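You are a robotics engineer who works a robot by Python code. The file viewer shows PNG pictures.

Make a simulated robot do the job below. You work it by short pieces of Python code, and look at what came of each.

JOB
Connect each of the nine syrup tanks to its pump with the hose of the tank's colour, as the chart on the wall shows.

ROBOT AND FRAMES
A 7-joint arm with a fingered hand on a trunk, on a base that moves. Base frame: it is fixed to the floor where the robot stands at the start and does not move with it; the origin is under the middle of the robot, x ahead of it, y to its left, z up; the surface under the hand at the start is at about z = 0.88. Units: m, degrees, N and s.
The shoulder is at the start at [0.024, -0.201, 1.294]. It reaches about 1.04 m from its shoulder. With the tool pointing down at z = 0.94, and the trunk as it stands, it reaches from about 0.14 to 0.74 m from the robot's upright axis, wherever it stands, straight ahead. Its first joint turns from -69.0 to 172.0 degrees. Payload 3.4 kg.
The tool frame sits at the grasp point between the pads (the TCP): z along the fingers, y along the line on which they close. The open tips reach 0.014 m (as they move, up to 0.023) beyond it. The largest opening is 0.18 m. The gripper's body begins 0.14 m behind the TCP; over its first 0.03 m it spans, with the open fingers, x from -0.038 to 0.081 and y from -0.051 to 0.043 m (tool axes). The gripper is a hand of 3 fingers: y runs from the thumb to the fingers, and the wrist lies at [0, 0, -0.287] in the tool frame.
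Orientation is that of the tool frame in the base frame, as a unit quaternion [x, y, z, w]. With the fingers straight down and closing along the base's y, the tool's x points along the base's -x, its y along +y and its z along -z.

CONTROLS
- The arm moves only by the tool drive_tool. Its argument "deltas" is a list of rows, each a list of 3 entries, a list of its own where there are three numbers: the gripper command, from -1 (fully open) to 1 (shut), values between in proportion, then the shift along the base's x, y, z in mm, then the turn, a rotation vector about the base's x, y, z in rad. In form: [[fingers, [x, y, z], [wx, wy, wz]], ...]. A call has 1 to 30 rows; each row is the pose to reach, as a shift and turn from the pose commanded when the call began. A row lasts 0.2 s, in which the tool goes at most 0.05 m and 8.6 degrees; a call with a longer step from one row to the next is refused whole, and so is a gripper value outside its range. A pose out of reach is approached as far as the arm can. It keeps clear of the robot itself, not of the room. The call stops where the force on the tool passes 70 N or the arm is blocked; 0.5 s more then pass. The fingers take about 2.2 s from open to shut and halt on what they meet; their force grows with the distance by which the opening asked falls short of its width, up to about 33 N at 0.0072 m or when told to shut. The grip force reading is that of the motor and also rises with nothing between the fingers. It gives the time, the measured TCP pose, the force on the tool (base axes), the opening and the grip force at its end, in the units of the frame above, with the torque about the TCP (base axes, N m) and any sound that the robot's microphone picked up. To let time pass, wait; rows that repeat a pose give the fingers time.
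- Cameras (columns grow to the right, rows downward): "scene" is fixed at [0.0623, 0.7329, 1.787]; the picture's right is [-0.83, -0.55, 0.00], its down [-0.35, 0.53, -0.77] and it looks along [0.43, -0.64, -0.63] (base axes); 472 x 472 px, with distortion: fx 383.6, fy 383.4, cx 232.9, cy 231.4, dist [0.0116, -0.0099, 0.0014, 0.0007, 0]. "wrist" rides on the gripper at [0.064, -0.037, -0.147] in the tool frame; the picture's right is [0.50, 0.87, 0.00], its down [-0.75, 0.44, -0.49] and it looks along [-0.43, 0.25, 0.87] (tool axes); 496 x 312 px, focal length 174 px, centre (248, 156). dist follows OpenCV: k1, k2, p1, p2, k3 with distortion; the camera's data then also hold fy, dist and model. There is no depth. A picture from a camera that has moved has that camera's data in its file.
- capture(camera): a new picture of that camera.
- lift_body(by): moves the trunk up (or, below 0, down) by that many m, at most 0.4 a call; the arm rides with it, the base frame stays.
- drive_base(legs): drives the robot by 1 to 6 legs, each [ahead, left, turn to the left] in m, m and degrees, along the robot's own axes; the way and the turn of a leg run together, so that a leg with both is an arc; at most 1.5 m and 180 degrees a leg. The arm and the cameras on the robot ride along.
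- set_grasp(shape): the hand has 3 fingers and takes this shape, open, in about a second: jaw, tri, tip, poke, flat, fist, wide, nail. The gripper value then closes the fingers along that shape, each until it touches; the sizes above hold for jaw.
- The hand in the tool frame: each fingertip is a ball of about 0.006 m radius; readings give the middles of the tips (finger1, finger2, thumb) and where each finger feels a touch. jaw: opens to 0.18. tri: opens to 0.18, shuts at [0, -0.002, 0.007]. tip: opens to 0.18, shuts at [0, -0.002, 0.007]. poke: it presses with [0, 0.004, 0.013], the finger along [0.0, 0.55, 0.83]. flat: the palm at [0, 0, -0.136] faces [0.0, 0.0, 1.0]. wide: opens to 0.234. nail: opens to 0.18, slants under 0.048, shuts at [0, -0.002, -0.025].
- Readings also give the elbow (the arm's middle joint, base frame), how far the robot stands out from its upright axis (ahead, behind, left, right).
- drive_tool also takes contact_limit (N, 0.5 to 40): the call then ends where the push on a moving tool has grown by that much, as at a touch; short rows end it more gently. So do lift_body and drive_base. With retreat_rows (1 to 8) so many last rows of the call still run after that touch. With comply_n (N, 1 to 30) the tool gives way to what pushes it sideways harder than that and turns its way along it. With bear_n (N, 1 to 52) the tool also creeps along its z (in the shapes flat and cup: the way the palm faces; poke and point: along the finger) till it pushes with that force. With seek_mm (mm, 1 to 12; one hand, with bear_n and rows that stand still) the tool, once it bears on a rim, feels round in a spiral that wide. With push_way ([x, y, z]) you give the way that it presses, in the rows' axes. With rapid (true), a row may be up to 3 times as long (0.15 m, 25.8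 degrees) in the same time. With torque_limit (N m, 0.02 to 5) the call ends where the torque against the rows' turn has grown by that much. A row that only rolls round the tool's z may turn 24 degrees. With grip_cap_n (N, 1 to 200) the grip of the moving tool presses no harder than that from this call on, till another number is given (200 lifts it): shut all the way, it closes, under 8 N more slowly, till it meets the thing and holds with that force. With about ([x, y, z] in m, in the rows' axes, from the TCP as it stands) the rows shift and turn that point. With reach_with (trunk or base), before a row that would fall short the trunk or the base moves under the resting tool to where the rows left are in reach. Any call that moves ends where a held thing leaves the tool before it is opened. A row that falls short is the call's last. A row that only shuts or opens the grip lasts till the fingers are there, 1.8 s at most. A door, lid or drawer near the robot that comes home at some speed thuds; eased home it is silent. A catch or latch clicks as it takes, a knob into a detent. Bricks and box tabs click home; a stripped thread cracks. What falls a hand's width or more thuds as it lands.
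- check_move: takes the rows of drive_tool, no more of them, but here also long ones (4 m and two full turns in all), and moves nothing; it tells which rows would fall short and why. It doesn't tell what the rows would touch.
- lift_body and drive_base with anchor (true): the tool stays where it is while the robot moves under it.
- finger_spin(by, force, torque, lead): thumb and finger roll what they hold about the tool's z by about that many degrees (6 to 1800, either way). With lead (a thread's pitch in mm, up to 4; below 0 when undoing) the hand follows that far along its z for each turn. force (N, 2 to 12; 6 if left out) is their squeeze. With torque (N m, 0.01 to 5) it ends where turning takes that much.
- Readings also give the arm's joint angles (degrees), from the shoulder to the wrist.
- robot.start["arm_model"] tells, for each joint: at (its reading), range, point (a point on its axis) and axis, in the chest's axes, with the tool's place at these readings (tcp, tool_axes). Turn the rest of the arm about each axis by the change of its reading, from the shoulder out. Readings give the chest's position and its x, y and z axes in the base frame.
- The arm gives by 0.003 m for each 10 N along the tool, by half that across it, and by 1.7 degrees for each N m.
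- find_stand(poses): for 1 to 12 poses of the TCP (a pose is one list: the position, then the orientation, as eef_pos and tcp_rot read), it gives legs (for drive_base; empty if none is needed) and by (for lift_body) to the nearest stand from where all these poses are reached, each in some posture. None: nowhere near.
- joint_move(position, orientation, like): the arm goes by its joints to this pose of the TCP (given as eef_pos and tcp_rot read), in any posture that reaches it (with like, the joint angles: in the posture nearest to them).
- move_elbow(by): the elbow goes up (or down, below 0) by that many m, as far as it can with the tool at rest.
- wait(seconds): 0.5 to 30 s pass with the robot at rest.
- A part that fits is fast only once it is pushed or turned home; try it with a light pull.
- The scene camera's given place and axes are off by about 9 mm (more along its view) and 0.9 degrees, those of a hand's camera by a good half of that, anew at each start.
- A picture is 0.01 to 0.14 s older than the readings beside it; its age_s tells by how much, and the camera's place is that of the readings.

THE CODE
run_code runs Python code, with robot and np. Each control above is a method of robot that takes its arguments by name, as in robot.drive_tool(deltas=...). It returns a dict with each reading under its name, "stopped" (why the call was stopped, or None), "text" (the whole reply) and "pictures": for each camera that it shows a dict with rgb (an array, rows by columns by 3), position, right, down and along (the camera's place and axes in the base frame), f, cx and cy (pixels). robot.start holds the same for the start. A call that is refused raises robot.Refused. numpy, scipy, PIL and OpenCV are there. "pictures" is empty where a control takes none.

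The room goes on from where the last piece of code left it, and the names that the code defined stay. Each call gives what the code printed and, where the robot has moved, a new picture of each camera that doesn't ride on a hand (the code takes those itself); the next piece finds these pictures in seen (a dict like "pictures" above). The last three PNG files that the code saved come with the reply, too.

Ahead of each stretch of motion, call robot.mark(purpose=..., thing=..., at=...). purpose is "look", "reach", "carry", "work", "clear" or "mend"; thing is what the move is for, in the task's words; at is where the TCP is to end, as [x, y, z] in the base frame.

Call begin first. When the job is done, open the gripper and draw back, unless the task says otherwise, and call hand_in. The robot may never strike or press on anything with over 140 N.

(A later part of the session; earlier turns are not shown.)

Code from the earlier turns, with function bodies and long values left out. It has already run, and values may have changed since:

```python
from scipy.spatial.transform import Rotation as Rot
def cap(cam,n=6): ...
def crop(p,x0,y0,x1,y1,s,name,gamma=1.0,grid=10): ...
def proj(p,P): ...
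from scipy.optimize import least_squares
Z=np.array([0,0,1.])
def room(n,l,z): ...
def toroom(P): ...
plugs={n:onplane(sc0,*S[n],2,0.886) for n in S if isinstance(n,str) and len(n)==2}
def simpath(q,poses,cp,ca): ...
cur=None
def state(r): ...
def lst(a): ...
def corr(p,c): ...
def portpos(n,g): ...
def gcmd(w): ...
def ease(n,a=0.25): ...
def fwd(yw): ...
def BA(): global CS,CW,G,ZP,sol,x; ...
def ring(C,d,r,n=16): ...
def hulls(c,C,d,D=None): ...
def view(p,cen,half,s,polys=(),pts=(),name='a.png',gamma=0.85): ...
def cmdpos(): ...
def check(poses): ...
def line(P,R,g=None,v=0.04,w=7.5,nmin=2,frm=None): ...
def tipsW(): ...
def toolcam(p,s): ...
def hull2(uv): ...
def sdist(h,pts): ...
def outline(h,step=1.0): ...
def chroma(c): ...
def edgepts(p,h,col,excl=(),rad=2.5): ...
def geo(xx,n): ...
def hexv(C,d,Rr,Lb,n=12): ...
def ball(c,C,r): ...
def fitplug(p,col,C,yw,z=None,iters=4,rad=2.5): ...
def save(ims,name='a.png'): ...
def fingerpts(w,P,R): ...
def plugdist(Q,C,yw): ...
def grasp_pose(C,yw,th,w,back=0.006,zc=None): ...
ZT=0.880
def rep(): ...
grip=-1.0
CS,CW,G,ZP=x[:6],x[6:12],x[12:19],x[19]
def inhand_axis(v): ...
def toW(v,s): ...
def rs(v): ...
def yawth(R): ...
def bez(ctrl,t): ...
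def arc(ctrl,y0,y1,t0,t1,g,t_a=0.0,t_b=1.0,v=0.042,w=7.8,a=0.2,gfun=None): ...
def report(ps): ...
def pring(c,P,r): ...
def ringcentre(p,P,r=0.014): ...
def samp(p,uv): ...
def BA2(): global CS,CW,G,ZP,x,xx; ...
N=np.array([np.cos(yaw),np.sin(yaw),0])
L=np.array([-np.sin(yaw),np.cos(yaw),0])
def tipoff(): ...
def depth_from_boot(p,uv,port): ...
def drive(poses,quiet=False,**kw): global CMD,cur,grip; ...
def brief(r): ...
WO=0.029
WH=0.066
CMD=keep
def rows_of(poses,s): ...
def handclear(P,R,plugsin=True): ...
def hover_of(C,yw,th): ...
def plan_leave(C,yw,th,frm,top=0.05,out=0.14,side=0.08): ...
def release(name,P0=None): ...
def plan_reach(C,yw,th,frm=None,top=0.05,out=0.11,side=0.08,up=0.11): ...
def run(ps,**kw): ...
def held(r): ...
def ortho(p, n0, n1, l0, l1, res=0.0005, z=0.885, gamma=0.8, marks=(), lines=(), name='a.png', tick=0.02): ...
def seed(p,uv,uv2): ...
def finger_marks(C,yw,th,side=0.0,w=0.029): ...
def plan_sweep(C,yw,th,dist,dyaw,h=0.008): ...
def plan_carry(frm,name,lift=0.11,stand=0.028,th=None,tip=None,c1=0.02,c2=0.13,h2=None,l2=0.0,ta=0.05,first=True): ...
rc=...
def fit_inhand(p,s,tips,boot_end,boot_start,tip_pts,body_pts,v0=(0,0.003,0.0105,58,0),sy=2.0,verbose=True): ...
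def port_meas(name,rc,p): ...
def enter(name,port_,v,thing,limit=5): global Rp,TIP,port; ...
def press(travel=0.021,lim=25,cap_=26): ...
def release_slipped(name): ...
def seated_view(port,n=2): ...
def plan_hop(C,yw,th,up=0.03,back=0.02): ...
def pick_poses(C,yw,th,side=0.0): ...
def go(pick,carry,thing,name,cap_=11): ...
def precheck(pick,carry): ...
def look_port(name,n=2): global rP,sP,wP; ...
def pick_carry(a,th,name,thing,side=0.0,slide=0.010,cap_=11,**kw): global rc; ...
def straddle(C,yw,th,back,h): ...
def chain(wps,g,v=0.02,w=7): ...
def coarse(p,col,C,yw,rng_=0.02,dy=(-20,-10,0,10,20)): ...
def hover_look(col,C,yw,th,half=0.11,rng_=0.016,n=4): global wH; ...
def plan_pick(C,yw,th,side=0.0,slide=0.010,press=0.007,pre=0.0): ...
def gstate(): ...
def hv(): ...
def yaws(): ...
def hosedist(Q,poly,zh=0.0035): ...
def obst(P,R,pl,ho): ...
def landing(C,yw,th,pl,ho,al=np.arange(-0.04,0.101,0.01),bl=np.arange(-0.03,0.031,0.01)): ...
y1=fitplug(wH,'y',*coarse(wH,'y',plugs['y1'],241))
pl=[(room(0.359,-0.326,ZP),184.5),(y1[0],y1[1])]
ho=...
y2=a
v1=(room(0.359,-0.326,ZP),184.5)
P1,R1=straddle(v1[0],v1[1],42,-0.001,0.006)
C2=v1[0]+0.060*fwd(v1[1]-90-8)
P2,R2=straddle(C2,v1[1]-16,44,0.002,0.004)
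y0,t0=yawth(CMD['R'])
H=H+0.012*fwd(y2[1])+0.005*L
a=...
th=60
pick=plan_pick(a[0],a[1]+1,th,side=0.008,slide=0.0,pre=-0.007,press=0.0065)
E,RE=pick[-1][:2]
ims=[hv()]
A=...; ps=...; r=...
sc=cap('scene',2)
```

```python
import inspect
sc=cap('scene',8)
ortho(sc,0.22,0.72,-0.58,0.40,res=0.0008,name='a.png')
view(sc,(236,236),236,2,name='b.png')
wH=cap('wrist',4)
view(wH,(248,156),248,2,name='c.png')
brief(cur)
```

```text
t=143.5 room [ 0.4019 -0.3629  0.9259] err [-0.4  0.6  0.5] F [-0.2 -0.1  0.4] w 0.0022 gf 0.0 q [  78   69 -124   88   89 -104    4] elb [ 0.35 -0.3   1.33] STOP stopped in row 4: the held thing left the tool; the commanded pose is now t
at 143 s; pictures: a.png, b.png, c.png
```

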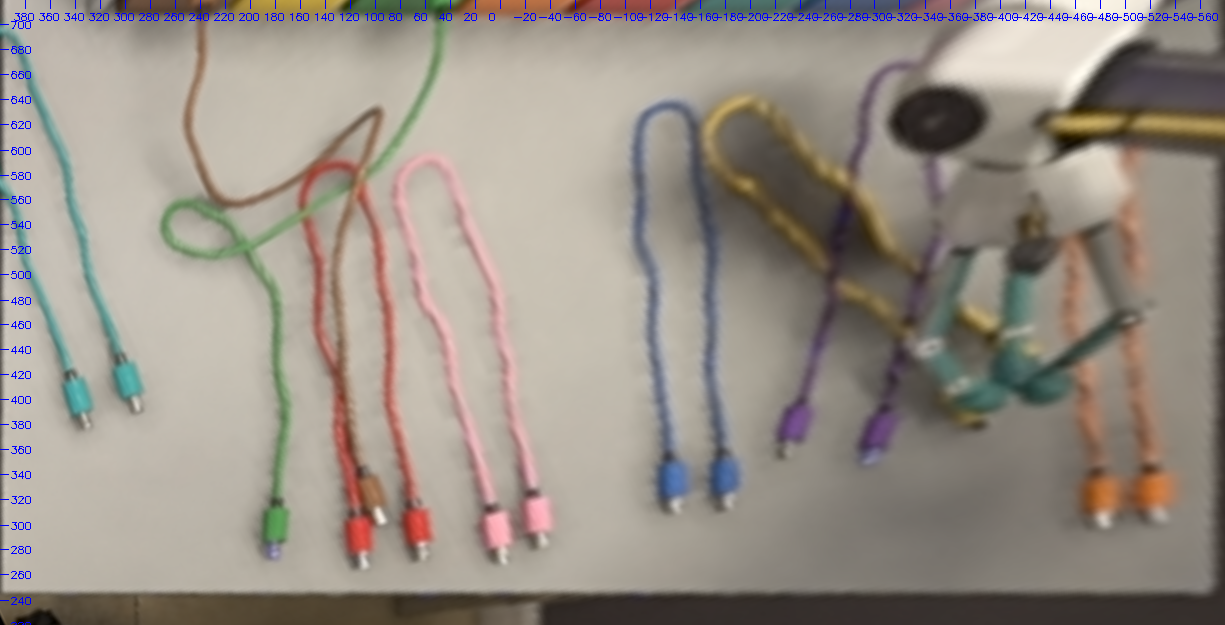

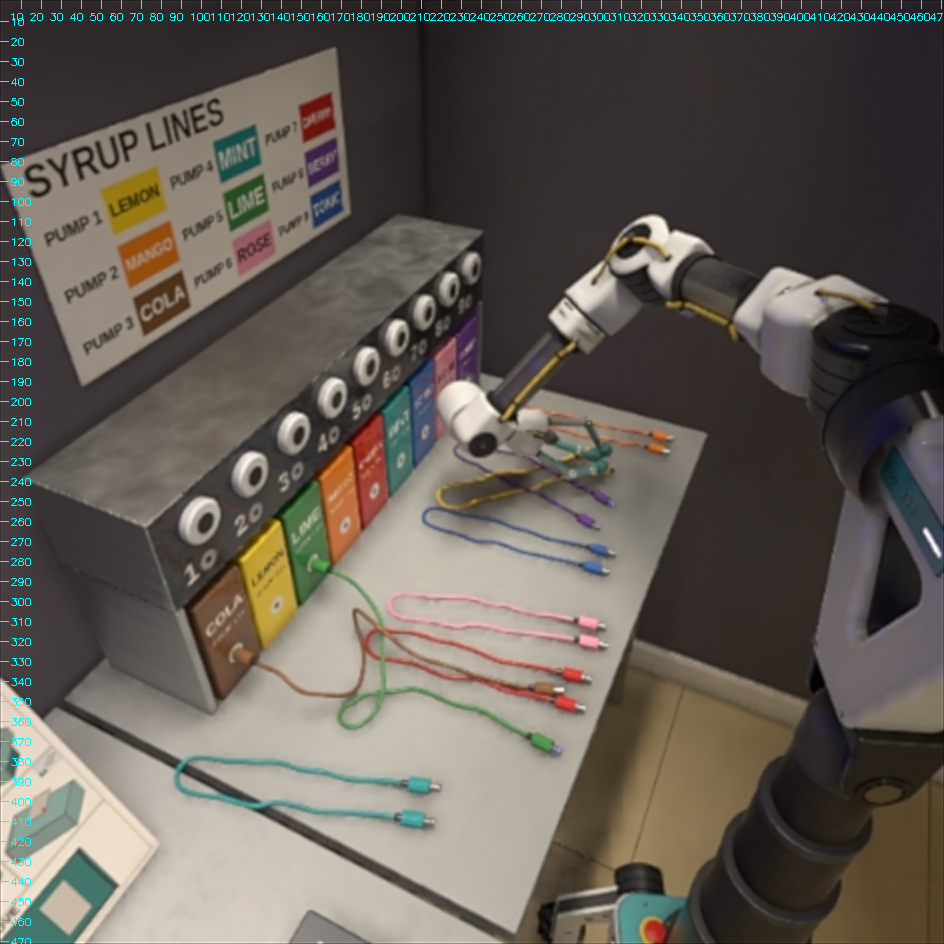

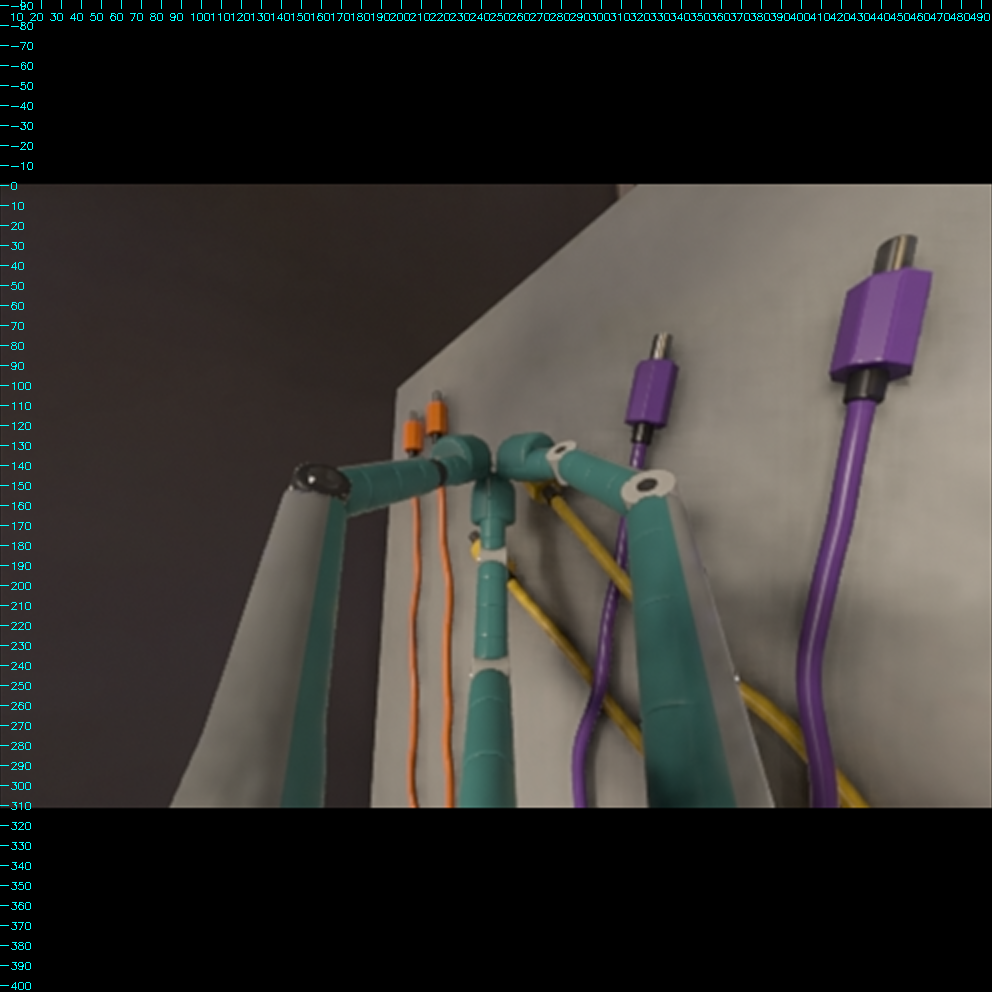

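```python
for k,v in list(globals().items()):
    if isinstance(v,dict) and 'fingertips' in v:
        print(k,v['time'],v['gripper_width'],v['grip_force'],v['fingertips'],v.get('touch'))
print(cur['text'])
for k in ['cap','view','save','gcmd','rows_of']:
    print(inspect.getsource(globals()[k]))
w=cap('wrist',12)
save([view(w,(440,68),48,10,name=None,gamma=0.6)])
```

```text
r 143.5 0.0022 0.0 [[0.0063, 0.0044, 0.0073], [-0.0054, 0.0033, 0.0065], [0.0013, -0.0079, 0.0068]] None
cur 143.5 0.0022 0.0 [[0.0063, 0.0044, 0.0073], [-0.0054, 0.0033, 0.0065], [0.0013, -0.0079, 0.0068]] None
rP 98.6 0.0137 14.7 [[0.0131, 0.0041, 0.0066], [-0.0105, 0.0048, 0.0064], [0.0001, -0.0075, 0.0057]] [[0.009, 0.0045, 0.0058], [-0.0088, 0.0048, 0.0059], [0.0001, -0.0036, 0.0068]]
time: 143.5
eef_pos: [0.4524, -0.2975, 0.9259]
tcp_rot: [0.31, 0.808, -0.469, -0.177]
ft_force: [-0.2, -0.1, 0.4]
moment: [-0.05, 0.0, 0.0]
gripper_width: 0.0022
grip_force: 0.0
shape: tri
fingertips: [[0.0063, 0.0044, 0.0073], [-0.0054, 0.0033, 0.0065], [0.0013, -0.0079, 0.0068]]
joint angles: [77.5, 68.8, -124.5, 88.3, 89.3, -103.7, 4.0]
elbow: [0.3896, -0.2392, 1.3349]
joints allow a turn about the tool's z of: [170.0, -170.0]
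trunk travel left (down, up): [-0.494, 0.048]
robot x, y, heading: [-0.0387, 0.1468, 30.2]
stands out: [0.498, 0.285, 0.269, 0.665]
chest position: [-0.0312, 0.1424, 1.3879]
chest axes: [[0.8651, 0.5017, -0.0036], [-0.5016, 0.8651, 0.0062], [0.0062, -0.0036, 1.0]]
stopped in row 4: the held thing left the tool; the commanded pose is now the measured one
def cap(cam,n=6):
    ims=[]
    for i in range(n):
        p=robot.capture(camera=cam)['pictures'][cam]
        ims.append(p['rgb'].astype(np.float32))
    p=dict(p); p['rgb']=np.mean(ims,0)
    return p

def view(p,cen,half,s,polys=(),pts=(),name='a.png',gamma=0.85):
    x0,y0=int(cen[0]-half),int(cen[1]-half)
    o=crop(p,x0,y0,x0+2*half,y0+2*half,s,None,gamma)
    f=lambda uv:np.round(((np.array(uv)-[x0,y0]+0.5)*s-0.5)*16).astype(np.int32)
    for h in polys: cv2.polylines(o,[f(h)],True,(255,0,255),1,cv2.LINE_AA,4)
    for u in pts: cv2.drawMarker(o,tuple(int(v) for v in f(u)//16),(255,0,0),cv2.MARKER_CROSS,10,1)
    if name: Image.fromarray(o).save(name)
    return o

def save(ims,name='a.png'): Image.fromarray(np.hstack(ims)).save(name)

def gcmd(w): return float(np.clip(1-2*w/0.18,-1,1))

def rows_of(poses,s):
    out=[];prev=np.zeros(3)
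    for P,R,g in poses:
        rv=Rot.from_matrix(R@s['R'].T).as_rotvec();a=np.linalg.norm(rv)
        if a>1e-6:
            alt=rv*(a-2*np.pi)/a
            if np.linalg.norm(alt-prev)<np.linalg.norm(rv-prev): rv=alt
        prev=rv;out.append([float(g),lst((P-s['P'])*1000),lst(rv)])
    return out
at 143 s; pictures: a.png
```

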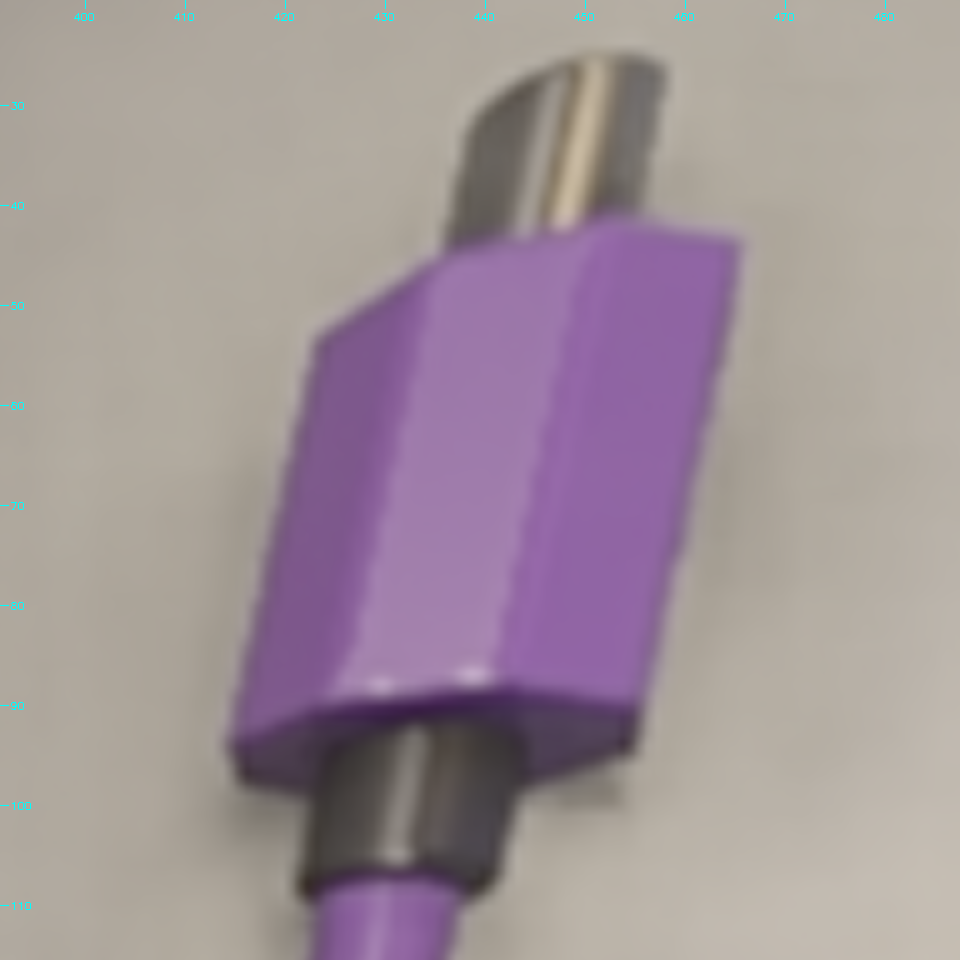

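```python
o1=ortho(w,0.30,0.60,-0.50,-0.16,res=0.0005,name=None,gamma=0.65)
o2=ortho(sc,0.30,0.70,-0.50,-0.10,res=0.000667,name=None)
h=min(len(o1),len(o2));save([o1[:h],o2[:h]])
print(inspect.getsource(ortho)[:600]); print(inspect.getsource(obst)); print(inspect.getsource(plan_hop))
```

```text
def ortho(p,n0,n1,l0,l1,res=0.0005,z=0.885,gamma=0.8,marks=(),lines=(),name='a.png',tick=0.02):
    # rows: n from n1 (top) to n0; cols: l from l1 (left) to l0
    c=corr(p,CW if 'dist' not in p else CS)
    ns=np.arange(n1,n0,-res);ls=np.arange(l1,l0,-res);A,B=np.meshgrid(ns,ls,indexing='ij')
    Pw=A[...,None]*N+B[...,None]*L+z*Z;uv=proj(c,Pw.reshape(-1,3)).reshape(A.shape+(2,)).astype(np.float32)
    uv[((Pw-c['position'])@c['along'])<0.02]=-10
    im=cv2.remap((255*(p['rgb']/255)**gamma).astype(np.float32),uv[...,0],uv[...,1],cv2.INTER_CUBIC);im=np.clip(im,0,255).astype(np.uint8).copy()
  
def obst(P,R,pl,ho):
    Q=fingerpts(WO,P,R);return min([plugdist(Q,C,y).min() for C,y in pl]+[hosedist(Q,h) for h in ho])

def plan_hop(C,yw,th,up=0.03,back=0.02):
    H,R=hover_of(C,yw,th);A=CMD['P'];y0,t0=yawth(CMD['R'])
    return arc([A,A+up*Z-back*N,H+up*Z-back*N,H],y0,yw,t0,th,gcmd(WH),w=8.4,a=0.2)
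at 143 s; pictures: a.png
```

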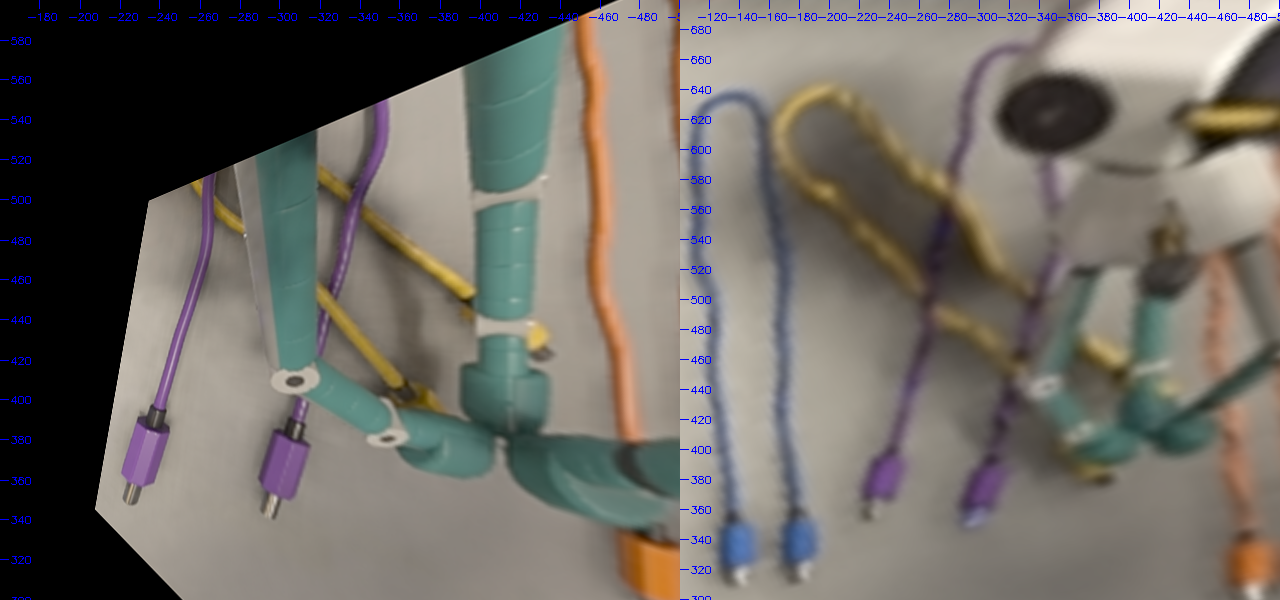

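```python
C=room(0.395,-0.372,ZP);yw=230;th=52
H,R=hover_of(C,yw,th)
robot.mark(purpose='mend',thing='yellow hose plug',at=lst(H))
ps=line(H,R,gcmd(WH),v=0.02,w=4,nmin=4);report(ps)
r=drive(ps)
a=hover_look('y',C,yw,th)
```

```text
rows 4 clear rack 0.060 table 0.042 | every row is in reach
t=144.9 room [ 0.4084 -0.3581  0.9402] err [-0.7  1.6  0.3] F [-0.3  0.1  0. ] w 0.0646 gf 0.0 q [  82   76 -122   97   85 -102    4] elb [ 0.32 -0.33  1.35]  
(array([ 0.4443, -0.3056,  0.8881]), np.float64(228.79863234839243), 46) [ 0.3926 -0.3697  0.8881]
at 145 s; pictures: scene, a.png
```

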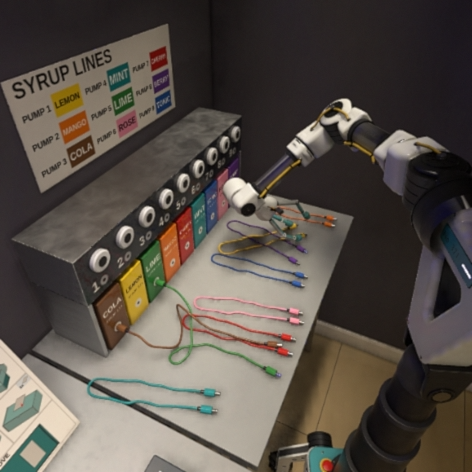

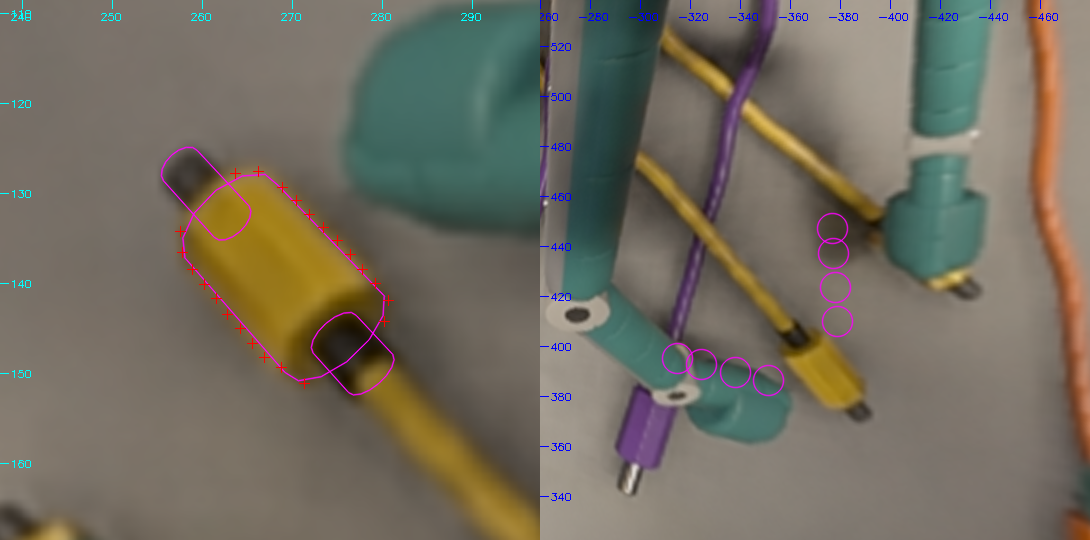

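```python
WG=0.0095
def plan_pick(C,yw,th,side=0.0,slide=0.006,press=0.006,pre=0.0,wg=None):
    P,R=pick_poses(C,yw,th,side);f=fwd(yw);g=gcmd(WO);H=CMD['P'];off=-slide*f+pre*fwd(yw+90);B=P+off
    rv=Rot.from_matrix(R@CMD['R'].T).as_rotvec()
    ps=[(H+(B+0.004*Z-H)*t,Rot.from_rotvec(rv*min(1,t*1.2)).as_matrix()@CMD['R'],g) for t in(0.15,0.45,0.75,0.93,1.0)]
    if np.linalg.norm(off)>0.004: ps+=[(P+0.5*off+0.002*Z,R,g)]
    ps+=[(P+0.0005*Z,R,g),(P-0.003*Z,R,g)]
    E=P-press*Z;gg=gcmd(wg or WG)
    ps+=[(P-(press-0.0015)*Z,R,gcmd(0.021)),(E,R,gg),(E,R,gg)]
    return ps
LOG=[]
def gs(tag=''):
    LOG.append((tag,cur));t=np.array(cur['fingertips'])*1e3;F=t[:2].mean(0)
    print('   %s F y %.1f halfx %.1f  T y %.1f  dy %.1f dz %.1f gf %.1f touch %s  W'%(tag,F[1],(t[0,0]-t[1,0])/2,t[2,1],F[1]-t[2,1],t[2,2]-F[2],cur['grip_force'],[u is not None for u in cur.get('touch',[])]),tipsW()[:,2].round(4))
th=46
pick=plan_pick(a[0],a[1],th,slide=0.0);report(pick)
robot.mark(purpose='mend',thing='yellow hose plug, woven with the violet hose',at=lst(pick[-1][0]))
r=drive(pick,grip_cap_n=8);gs('closed')
if not r['stopped'] and sum(u is not None for u in r.get('touch',[]))>=2:
    P,R,g=pick[-1]
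    r=drive([(P+dz*Z,R,g) for dz in(0.005,0.012,0.022,0.03)],grip_cap_n=14);gs('lifted')
save([view(cap('wrist',1),(251,143),30,12,name=None,gamma=0.55)])
```

```text
rows 10 clear rack 0.065 table 0.002 | every row is in reach
t=147.4 room [ 0.395  -0.365   0.8952] err [-1.9  1.1  1.5] F [1.3 0.1 3.4] w 0.0228 gf 8.0 q [  78   78 -122   98   83  -93    5] elb [ 0.3  -0.33  1.35]  
      touch [[0.0088, 0.0042, 0.0049], [-0.0087, 0.0051, 0.0059], [-0.0008, -0.0105, 0.008]] tips [[0.0132, 0.0045, 0.0058], [-0.0114, 0.0063, 0.0059], [-0.0004, -0.0146, 0.0046]]
   closed F y 5.4 halfx 12.3  T y -14.6  dy 20.0 dz -1.2 gf 8.0 touch [True, True, True]  W [0.8878 0.8867 0.9025]
t=149.7 room [ 0.3965 -0.3643  0.9225] err [-0.4  1.8 -1.2] F [0.2 0.5 0. ] w 0.0196 gf 14.3 q [  80   81 -120  101   82  -97    5] elb [ 0.29 -0.35  1.36]  
      touch [[0.0073, 0.0067, 0.0063], [-0.0078, 0.0042, 0.0062], [-0.0002, -0.0036, 0.0066]] tips [[0.0124, 0.0071, 0.0055], [-0.009, 0.0034, 0.0053], [0.0003, -0.0077, 0.0038]]
   lifted F y 5.2 halfx 10.7  T y -7.7  dy 12.9 dz -1.6 gf 14.3 touch [True, True, True]  W [0.9135 0.9164 0.9254]
at 150 s; pictures: scene, a.png
```

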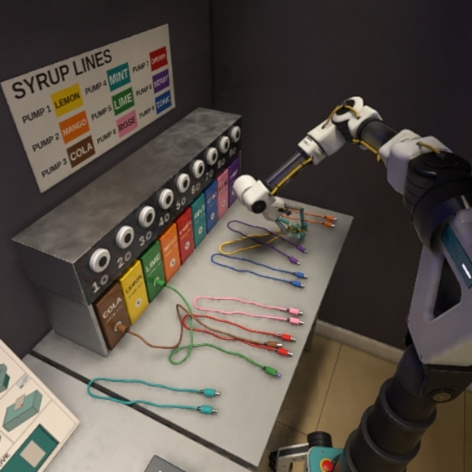

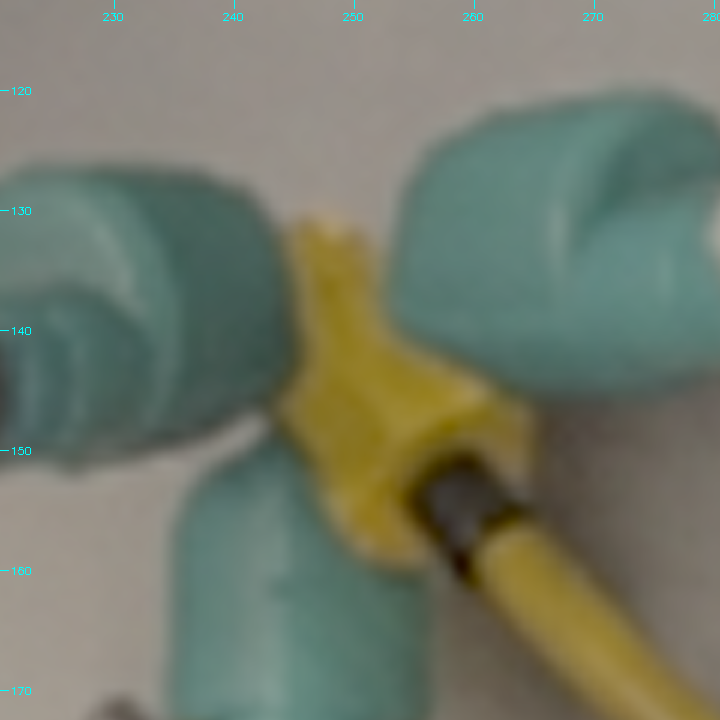

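```python
wP=cap('wrist',3);sP=state(cur);tips=np.array(cur['fingertips'])
def fit2(p,s,boot_end,boot_start,body_pts,tip_pts=(),v0=(0,0.004,0.0105,62,0)):
    cw=corr(p,CW)
    def rs(v):
        C,d=toW(v,s);Ct,dt=inhand_axis(v);h=hulls(cw,C,d)
        r=[(proj(cw,C-d*0.0204)[0]-boot_end)/0.5,(proj(cw,C-d*0.0124)[0]-boot_start)/0.6]
        r.append(sdist(h[0],np.array(body_pts,float))/0.5)
        if len(tip_pts): r.append(sdist(h[1],np.array(tip_pts,float))/0.6)
        r.append([v[4]/4,v[0]/0.001,(np.linalg.norm(np.cross(tips[2]-Ct,dt))-0.0122)/0.001]);return np.concatenate(r)
    so=least_squares(rs,v0,x_scale=[.001,.001,.001,2,2]);v=so.x;C,d=toW(v,s);Ct,dt=inhand_axis(v)
    up=np.cross([1,0,0],dt);up*=-np.sign(up[1])
    print(v,so.fun.round(1));print('along',((tips-Ct)@dt*1e3).round(1),'above axis',((tips-Ct)@up*1e3).round(1),'tip',Ct+0.026*dt)
    return v,view(p,(251,143),24,16,hulls(cw,C,d),name=None,gamma=0.55)
v,im=fit2(wP,sP,(262.3,155.8),(258,152),[(265,147.5),(255,159.5),(250.5,158),(244,147),(248,130.5)])
save([im,view(wP,(251,143),24,16,name=None,gamma=0.55)])
```

```text
[ 0.0004  0.0042  0.0069 62.3713 -5.6047] [-0.5  1.3 -0.1 -0.5 -0.5  1.8  2.2 -1.1  2.5 -1.4  0.4 -0.2]
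along [-3.8 -0.2  2.7] above axis [-1.9  1.5 11.9] tip [-0.0022 -0.0078  0.0299]
at 153 s; pictures: a.png
```

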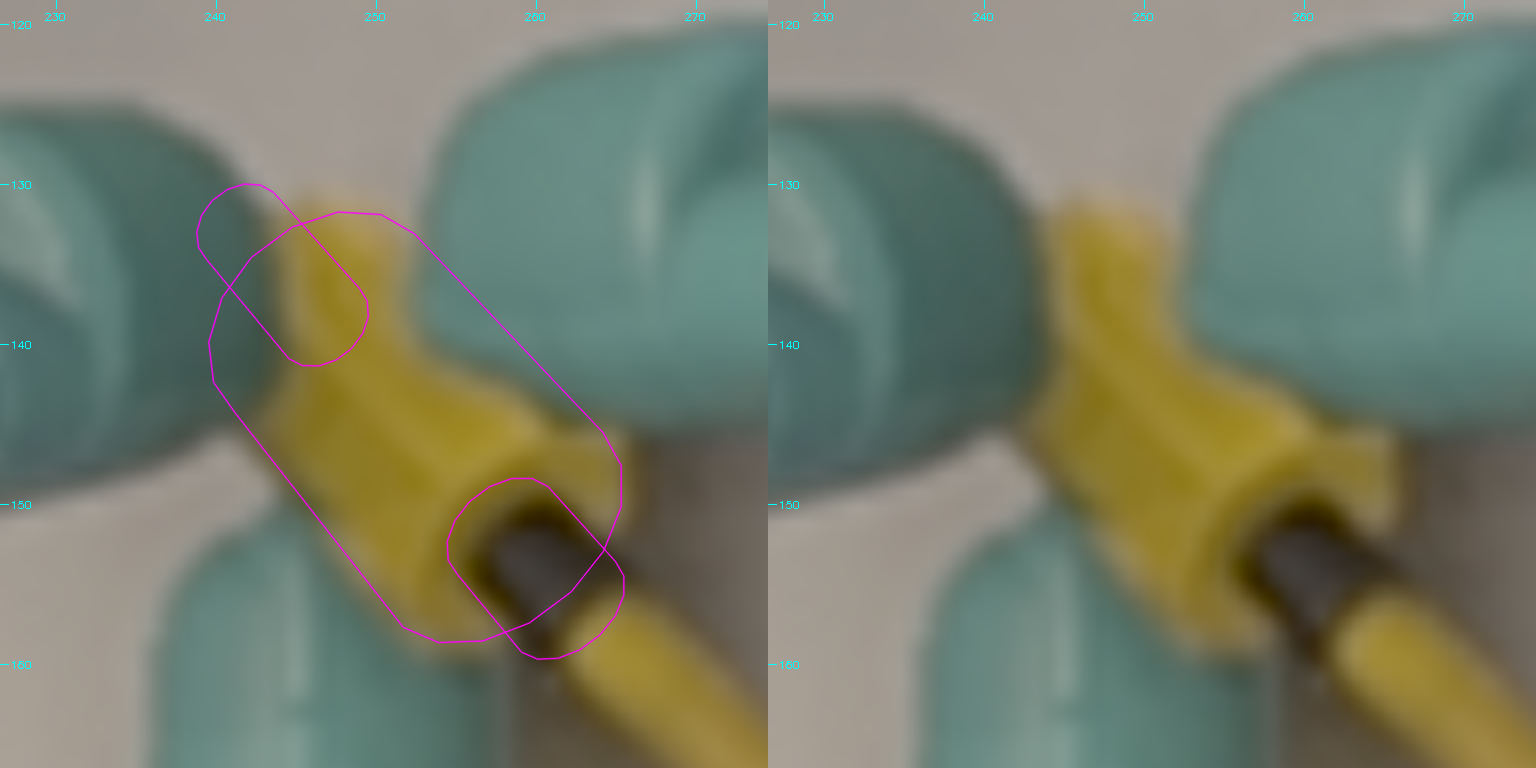

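```python
Pd,Rd=pick_poses(room(0.312,-0.268,ZP),188,46);Pd=Pd+0.009*Z
A=CMD['P'];g=grip
ps=arc([A,A+0.018*Z-0.035*N+0.02*L,Pd+0.04*Z-0.02*L,Pd],a[1],188,46,46,g,w=8,v=0.03,a=0.25)
robot.mark(purpose='mend',thing='yellow hose plug, off the violet hose',at=lst(Pd))
r=drive(ps,grip_cap_n=7);gs('down')
w1=cap('wrist',1)
save([view(w1,(251,143),24,16,name=None,gamma=0.55),view(w1,(251,143),128,3,name=None,gamma=0.55)])
```

```text
t=154.8 room [ 0.3188 -0.267   0.908 ] err [ 1.2  1.1 -0.7] F [0.1 0.2 0.2] w 0.0194 gf 7.2 q [  77   85 -116  101  108  -90   32] elb [ 0.27 -0.36  1.36]  
      touch [[0.0091, 0.0052, 0.0059], [-0.0082, 0.004, 0.0058], [-0.0002, -0.0063, 0.0077]] tips [[0.0132, 0.0047, 0.0064], [-0.0118, 0.0032, 0.0059], [0.0002, -0.0104, 0.0057]]
   down F y 4.0 halfx 12.5  T y -10.4  dy 14.4 dz -0.5 gf 7.2 touch [True, True, True]  W [0.9001 0.9017 0.9115]
at 155 s; pictures: scene, a.png
```

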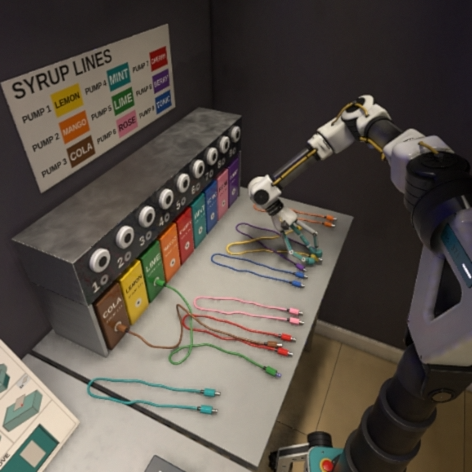

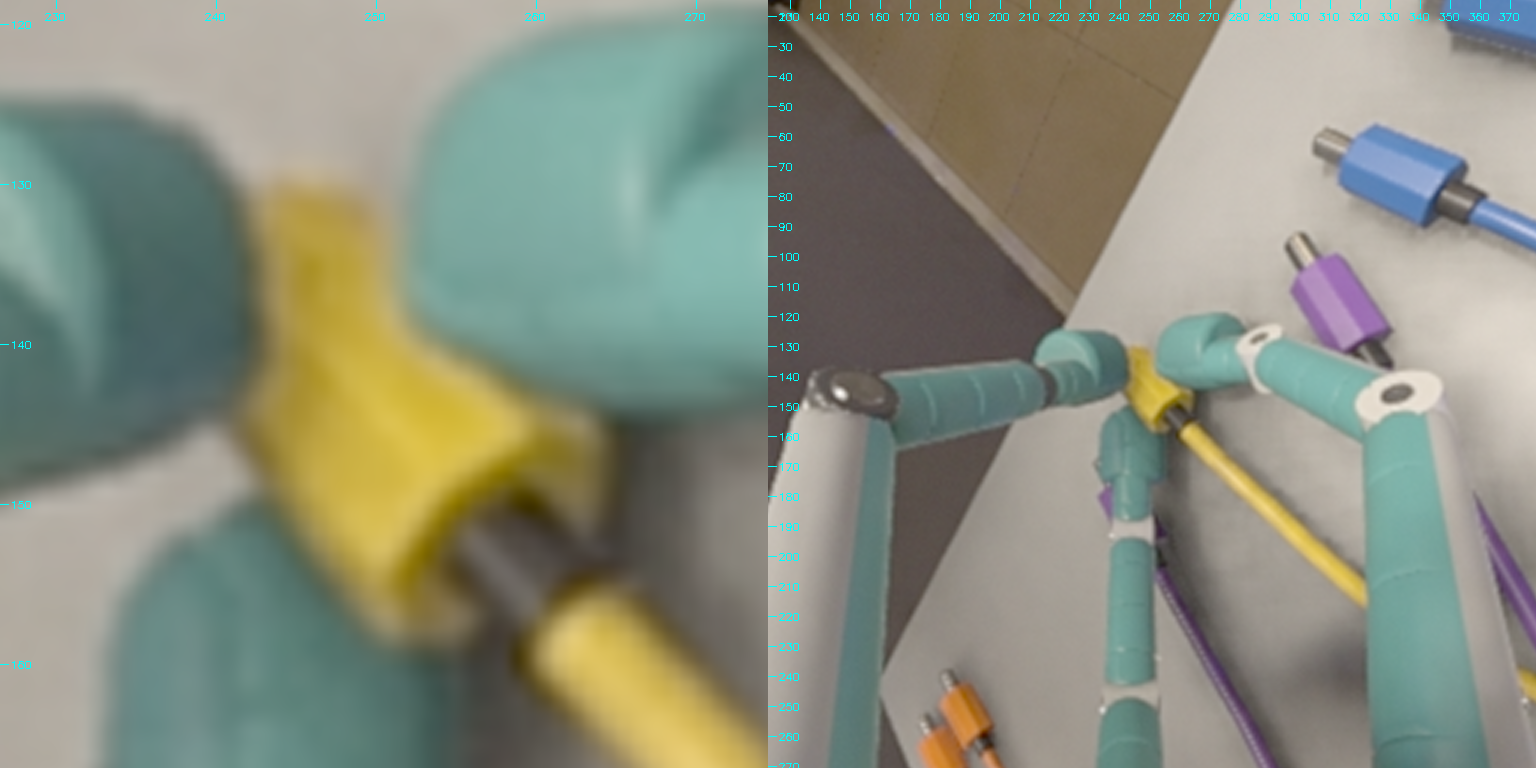

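```python
P=CMD['P'].copy();R=CMD['R'];g=grip
Cv=room(0.36,-0.30,ZP);ywv=178;th=56
H,Rh=hover_of(Cv,ywv,th)
robot.mark(purpose='mend',thing='yellow hose plug, off the violet hose',at=lst(P-0.008*Z))
r=drive([(P-0.005*Z,R,g),(P-0.008*Z,R,g),(P-0.008*Z,R,gcmd(0.027))]);gs('open')
robot.mark(purpose='reach',thing='violet hose plug',at=lst(H))
A=CMD['P']
ps=arc([A,A+0.03*Z,H+0.01*Z,H],188,ywv,46,th,gcmd(WH),t_a=0.25,w=5,v=0.025,gfun=lambda t:gcmd(0.027) if t<0.3 else gcmd(WH));report(ps)
r=drive(ps)
a=hover_look('v',Cv,ywv,th,rng_=0.024)
```

```text
t=157.0 room [ 0.3172 -0.2671  0.8997] err [-0.4  1.  -1. ] F [ 1.1  0.5 -1.3] w 0.0265 gf 0.1 q [  76   84 -116  100  108  -88   32] elb [ 0.27 -0.36  1.36]  
   open F y 8.9 halfx 17.1  T y -18.5  dy 27.4 dz -0.4 gf 0.1 touch []  W [0.8887 0.8883 0.9085]
rows 6 clear rack 0.038 table 0.016 | every row is in reach
t=159.6 room [ 0.378  -0.3031  0.9384] err [-1.2  0.5 -1.5] F [-0.2 -0.6 -0.5] w 0.0654 gf 0.0 q [  76   74 -116   70  122 -103   21] elb [ 0.33 -0.32  1.34]  
(array([ 0.3739, -0.2604,  0.8881]), np.float64(175.28039200164943), 39) [ 0.3299 -0.3143  0.8881]
at 160 s; pictures: scene, a.png
```

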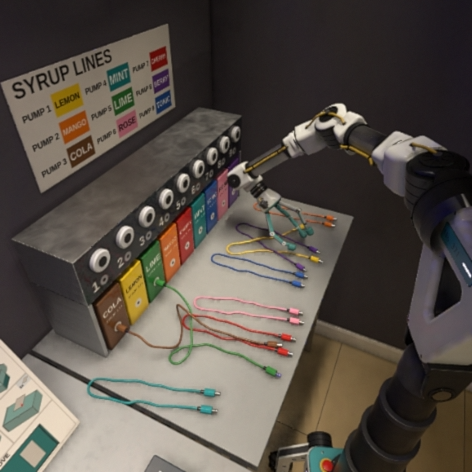

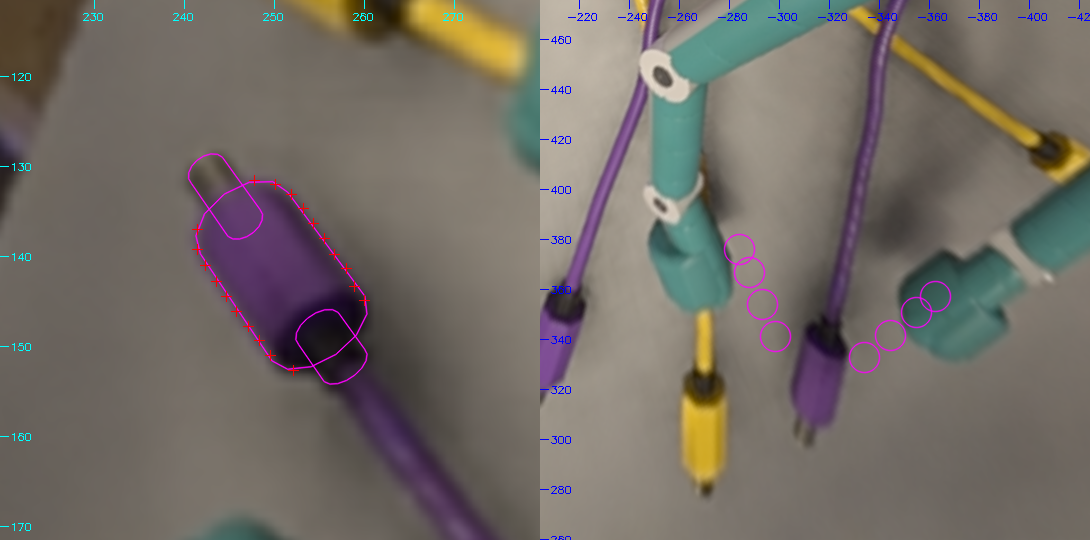

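```python
def plan_pick(C,yw,th,side=0.0,slide=0.0,press=0.006,pre=0.0):
    P,R=pick_poses(C,yw,th,side);f=fwd(yw);g=gcmd(WO);H=CMD['P'];off=-slide*f+pre*fwd(yw+90);B=P+off
    rv=Rot.from_matrix(R@CMD['R'].T).as_rotvec();D=B+0.003*Z-H
    ps=[(H+D*np.array([min(1,t*1.12),min(1,t*1.12),t]),Rot.from_rotvec(rv*min(1,t*1.2)).as_matrix()@CMD['R'],g) for t in(0.15,0.45,0.75,0.93,1.0)]
    if np.linalg.norm(off)>0.004: ps+=[(P+0.5*off+0.002*Z,R,g)]
    ps+=[(P-0.0005*Z,R,g),(P-0.0035*Z,R,g)]
    E=P-press*Z
    ps+=[(E,R,gcmd(0.021)),(E,R,1.0)]
    return ps
def heldok(r): 
    t=r.get('touch');return t is not None and all(u is not None for u in t) and 0.012<r['gripper_width']<0.027
def go(pick,carry,thing,name,cap_=6.5):
    robot.mark(purpose='reach',thing=thing,at=lst(pick[-1][0]))
    r=drive(pick,grip_cap_n=cap_);gs('closed')
    if r['stopped'] or not heldok(r): print('NOT HELD');return False
    if tipsW()[:2,2].mean()>0.8888: print('FINGERS HIGH');return False
    robot.mark(purpose='carry',thing=thing,at=lst(carry[-1][0]))
    r=run(carry);gs('carried')
    return r['stopped'] is None
TH0=62;TIP0=np.array([0,-0.008,0.032])
def pick_carry(a,th,name,thing,side=0.0,slide=0.0,cap_=6.5,dry=False,**kw):
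    global rc
    pick=plan_pick(a[0],a[1],th,side=side,slide=slide);carry=plan_carry(dict(P=pick[-1][0],R=pick[-1][1]),name,**kw)
    if precheck(pick,carry) and not dry:
        if go(pick,carry,thing,name,cap_): rc=look_port(name,1)
        else: view(cap('wrist',1),(255,140),50,10,gamma=0.6)
    return pick,carry
pk,cr=pick_carry(a,57,'berry','violet hose plug to the berry tank',dry=True,lift=0.09)
for P,R,g in cr[::3]: print(toroom(P).round(3),np.round(yawth(R)),np.round(handclear(P,R),3))
s=state(cur);out=simpath(s['q'],[(P,R) for P,R,g in pk+cr],s['cp'],s['ca'])
for q,e in out[::4]+out[-1:]: print(q.round(0),round(e,4))
```

```text
pick rows 9 carry rows 31 clear 0.046 0.008 | every row is in reach
[ 0.337 -0.316  0.899] [175.  57.] [0.08  0.013]
[ 0.34  -0.317  0.911] [175.  57.] [0.077 0.025]
[ 0.355 -0.324  0.94 ] [195.  58.] [0.057 0.054]
[ 0.38  -0.34   0.963] [220.  58.] [0.053 0.078]
[ 0.412 -0.361  0.978] [244.  59.] [0.085 0.092]
[ 0.451 -0.385  0.985] [269.  59.] [0.14 0.1 ]
[ 0.495 -0.408  0.985] [293.  60.] [0.169 0.1  ]
[ 0.541 -0.43   0.979] [318.  61.] [0.162 0.095]
[ 0.589 -0.445  0.968] [342.  61.] [0.136 0.084]
[ 0.632 -0.453  0.954] [365.  62.] [0.096 0.069]
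[ 0.648 -0.453  0.948] [369.  62.] [0.081 0.063]
[  71.   73. -112.   67.  122. -104.   19.] 0.0
[  58.   74. -103.   67.  121. -101.   18.] 0.0
[  54.   74.  -98.   66.  120. -101.   18.] 0.0
[  55.   75.  -97.   68.  119. -103.   19.] 0.0
[  66.   75. -103.   84.  102. -109.   14.] 0.0
[  75.   76. -114.  101.   81. -112.    3.] 0.0
[  69.   81. -114.  114.   50. -110.  -14.] 0.0
[  51.   91. -106.  118.   15.  -91.  -31.] 0.0
[  34.   99. -102.  106.  -20.  -57.  -27.] 0.0
[ 30.  97. -96.  75. -83. -33.  19.] 0.0
[ 26.  94. -90.  68. -95. -33.  29.] 0.0
at 160 s; pictures: scene
```

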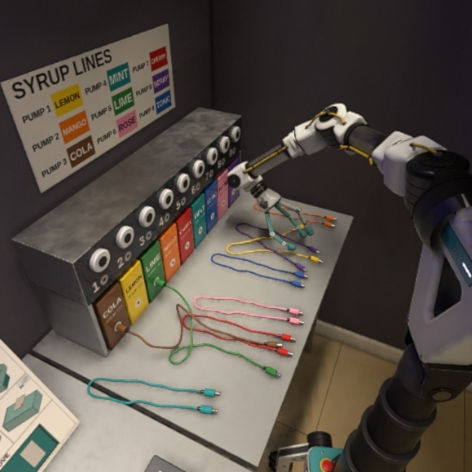

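```python
pk,cr=pick_carry(a,57,'berry','violet hose plug to the berry tank',lift=0.09,first=False)
```

```text
pick rows 9 carry rows 30 clear 0.046 0.008 | every row is in reach
t=161.9 room [ 0.337  -0.3146  0.8951] err [-0.5  1.4  1.2] F [ 0.2 -0.4 -0.1] w 0.0223 gf 6.5 q [  72   73 -122   69  127  -96   17] elb [ 0.32 -0.32  1.33]  
      touch [[0.0081, 0.0055, 0.0051], [-0.0093, 0.0049, 0.006], [0.0001, -0.0068, 0.0068]] tips [[0.0121, 0.0053, 0.0053], [-0.0131, 0.0056, 0.0058], [0.0002, -0.0122, 0.0046]]
   closed F y 5.4 halfx 12.6  T y -12.2  dy 17.6 dz -1.0 gf 6.5 touch [True, True, True]  W [0.8877 0.8873 0.9029]
t=168.9 room [ 0.6474 -0.4527  0.9487] err [-0.4  0.6  0.4] F [ 0.4 -0.1  0. ] w 0.0208 gf 6.5 q [  76   98 -130   71 -105  -25   30] elb [ 0.19 -0.4   1.38]  
      touch [[0.0077, 0.0056, 0.0061], [-0.0088, 0.0063, 0.0047], [-0.0005, -0.0062, 0.0089]] tips [[0.0118, 0.006, 0.0064], [-0.0131, 0.0052, 0.0065], [0.0002, -0.0103, 0.0051]]
   carried F y 5.6 halfx 12.4  T y -10.3  dy 15.9 dz -1.3 gf 6.5 touch [True, True, True]  W [0.9403 0.9412 0.9554]
ring (array([234.5911, 116.8234]), array([2.2048, 0.4349]), np.float64(-0.06610162323992885), 1.0, np.float64(0.7498873111245502))
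at 169 s; pictures: scene, a.png
```

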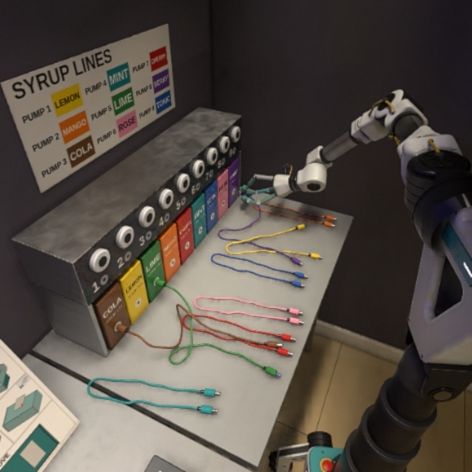

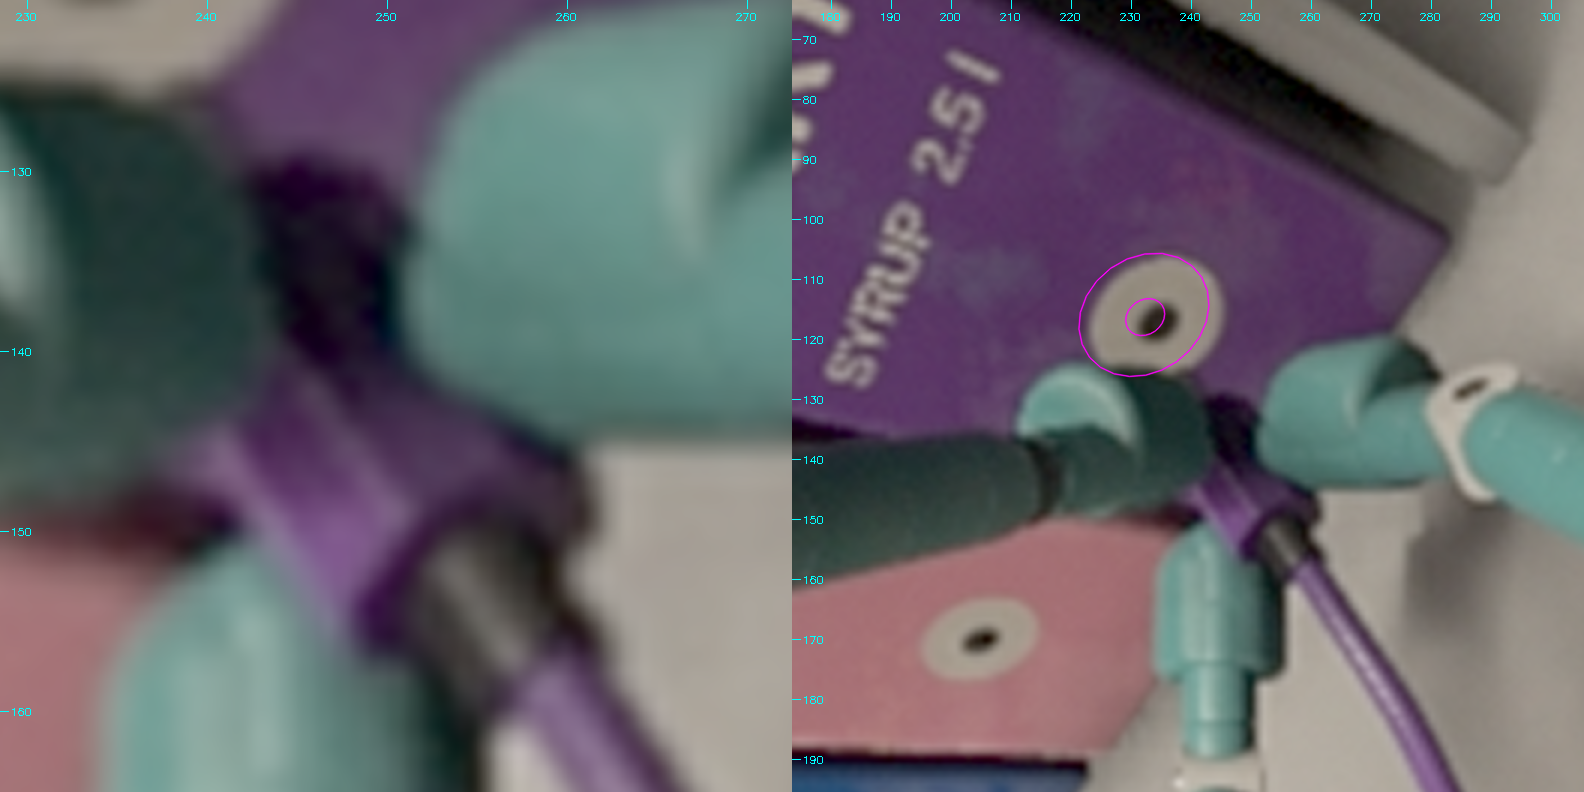

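```python
tips=np.array(cur['fingertips'])
def fit2(p,s,boot_end,boot_start,body_pts,tip_pts=(),v0=(0,0.004,0.0105,62,0),sy=4):
    cw=corr(p,CW);tips=np.array(rP['fingertips']);hx=(tips[0,0]-tips[1,0])/2
    def rs(v):
        C,d=toW(v,s);Ct,dt=inhand_axis(v);h=hulls(cw,C,d)
        r=[(proj(cw,C-d*0.0204)[0]-boot_end)/0.5,(proj(cw,C-d*0.0124)[0]-boot_start)/0.6]
        r.append(sdist(h[0],np.array(body_pts,float))/0.5)
        if len(tip_pts): r.append(sdist(h[1],np.array(tip_pts,float))/0.6)
        r.append([v[4]/sy,(v[0]-0.5*tips[:2,0].mean())/0.0007,(np.linalg.norm(np.cross(tips[2]-Ct,dt))-0.0124)/0.001]);return np.concatenate(r)
    so=least_squares(rs,v0,x_scale=[.001,.001,.001,2,2]);v=so.x;C,d=toW(v,s);Ct,dt=inhand_axis(v)
    up=np.cross([1,0,0],dt);up*=-np.sign(up[1])
    print(v,'sd',np.sqrt(np.diag(np.linalg.inv(so.jac.T@so.jac)))[3:].round(1),so.fun.round(1));print('along',((tips-Ct)@dt*1e3).round(1),'above axis',((tips-Ct)@up*1e3).round(1),'tip',Ct+0.026*dt)
    return v,view(p,(251,143),22,18,hulls(cw,C,d),name=None,gamma=0.55)
v,im=fit2(wP,sP,(258.3,157.0),(254.3,151.8),[(261.3,148),(249,157),(244.5,153.3),(246,129.3),(250,130.5)])
pm=port_meas('berry',rc,wP);print(toroom(pm-portpos('berry',G))*1e3)
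save([im])
```

```text
[-0.0006  0.0027  0.0096 55.5751  1.6786] sd [2.9 1.8] [ 0.1  0.2  0.  -0.6 -0.7 -0.6  1.6  0.4  1.6  0.4 -0.5  0.9]
along [-4.1 -4.3  3.7] above axis [-0.9 -0.3 13.3] tip [ 0.0001 -0.012   0.0311]
[ 0.     -0.4353 -3.0563]
at 169 s; pictures: a.png
```

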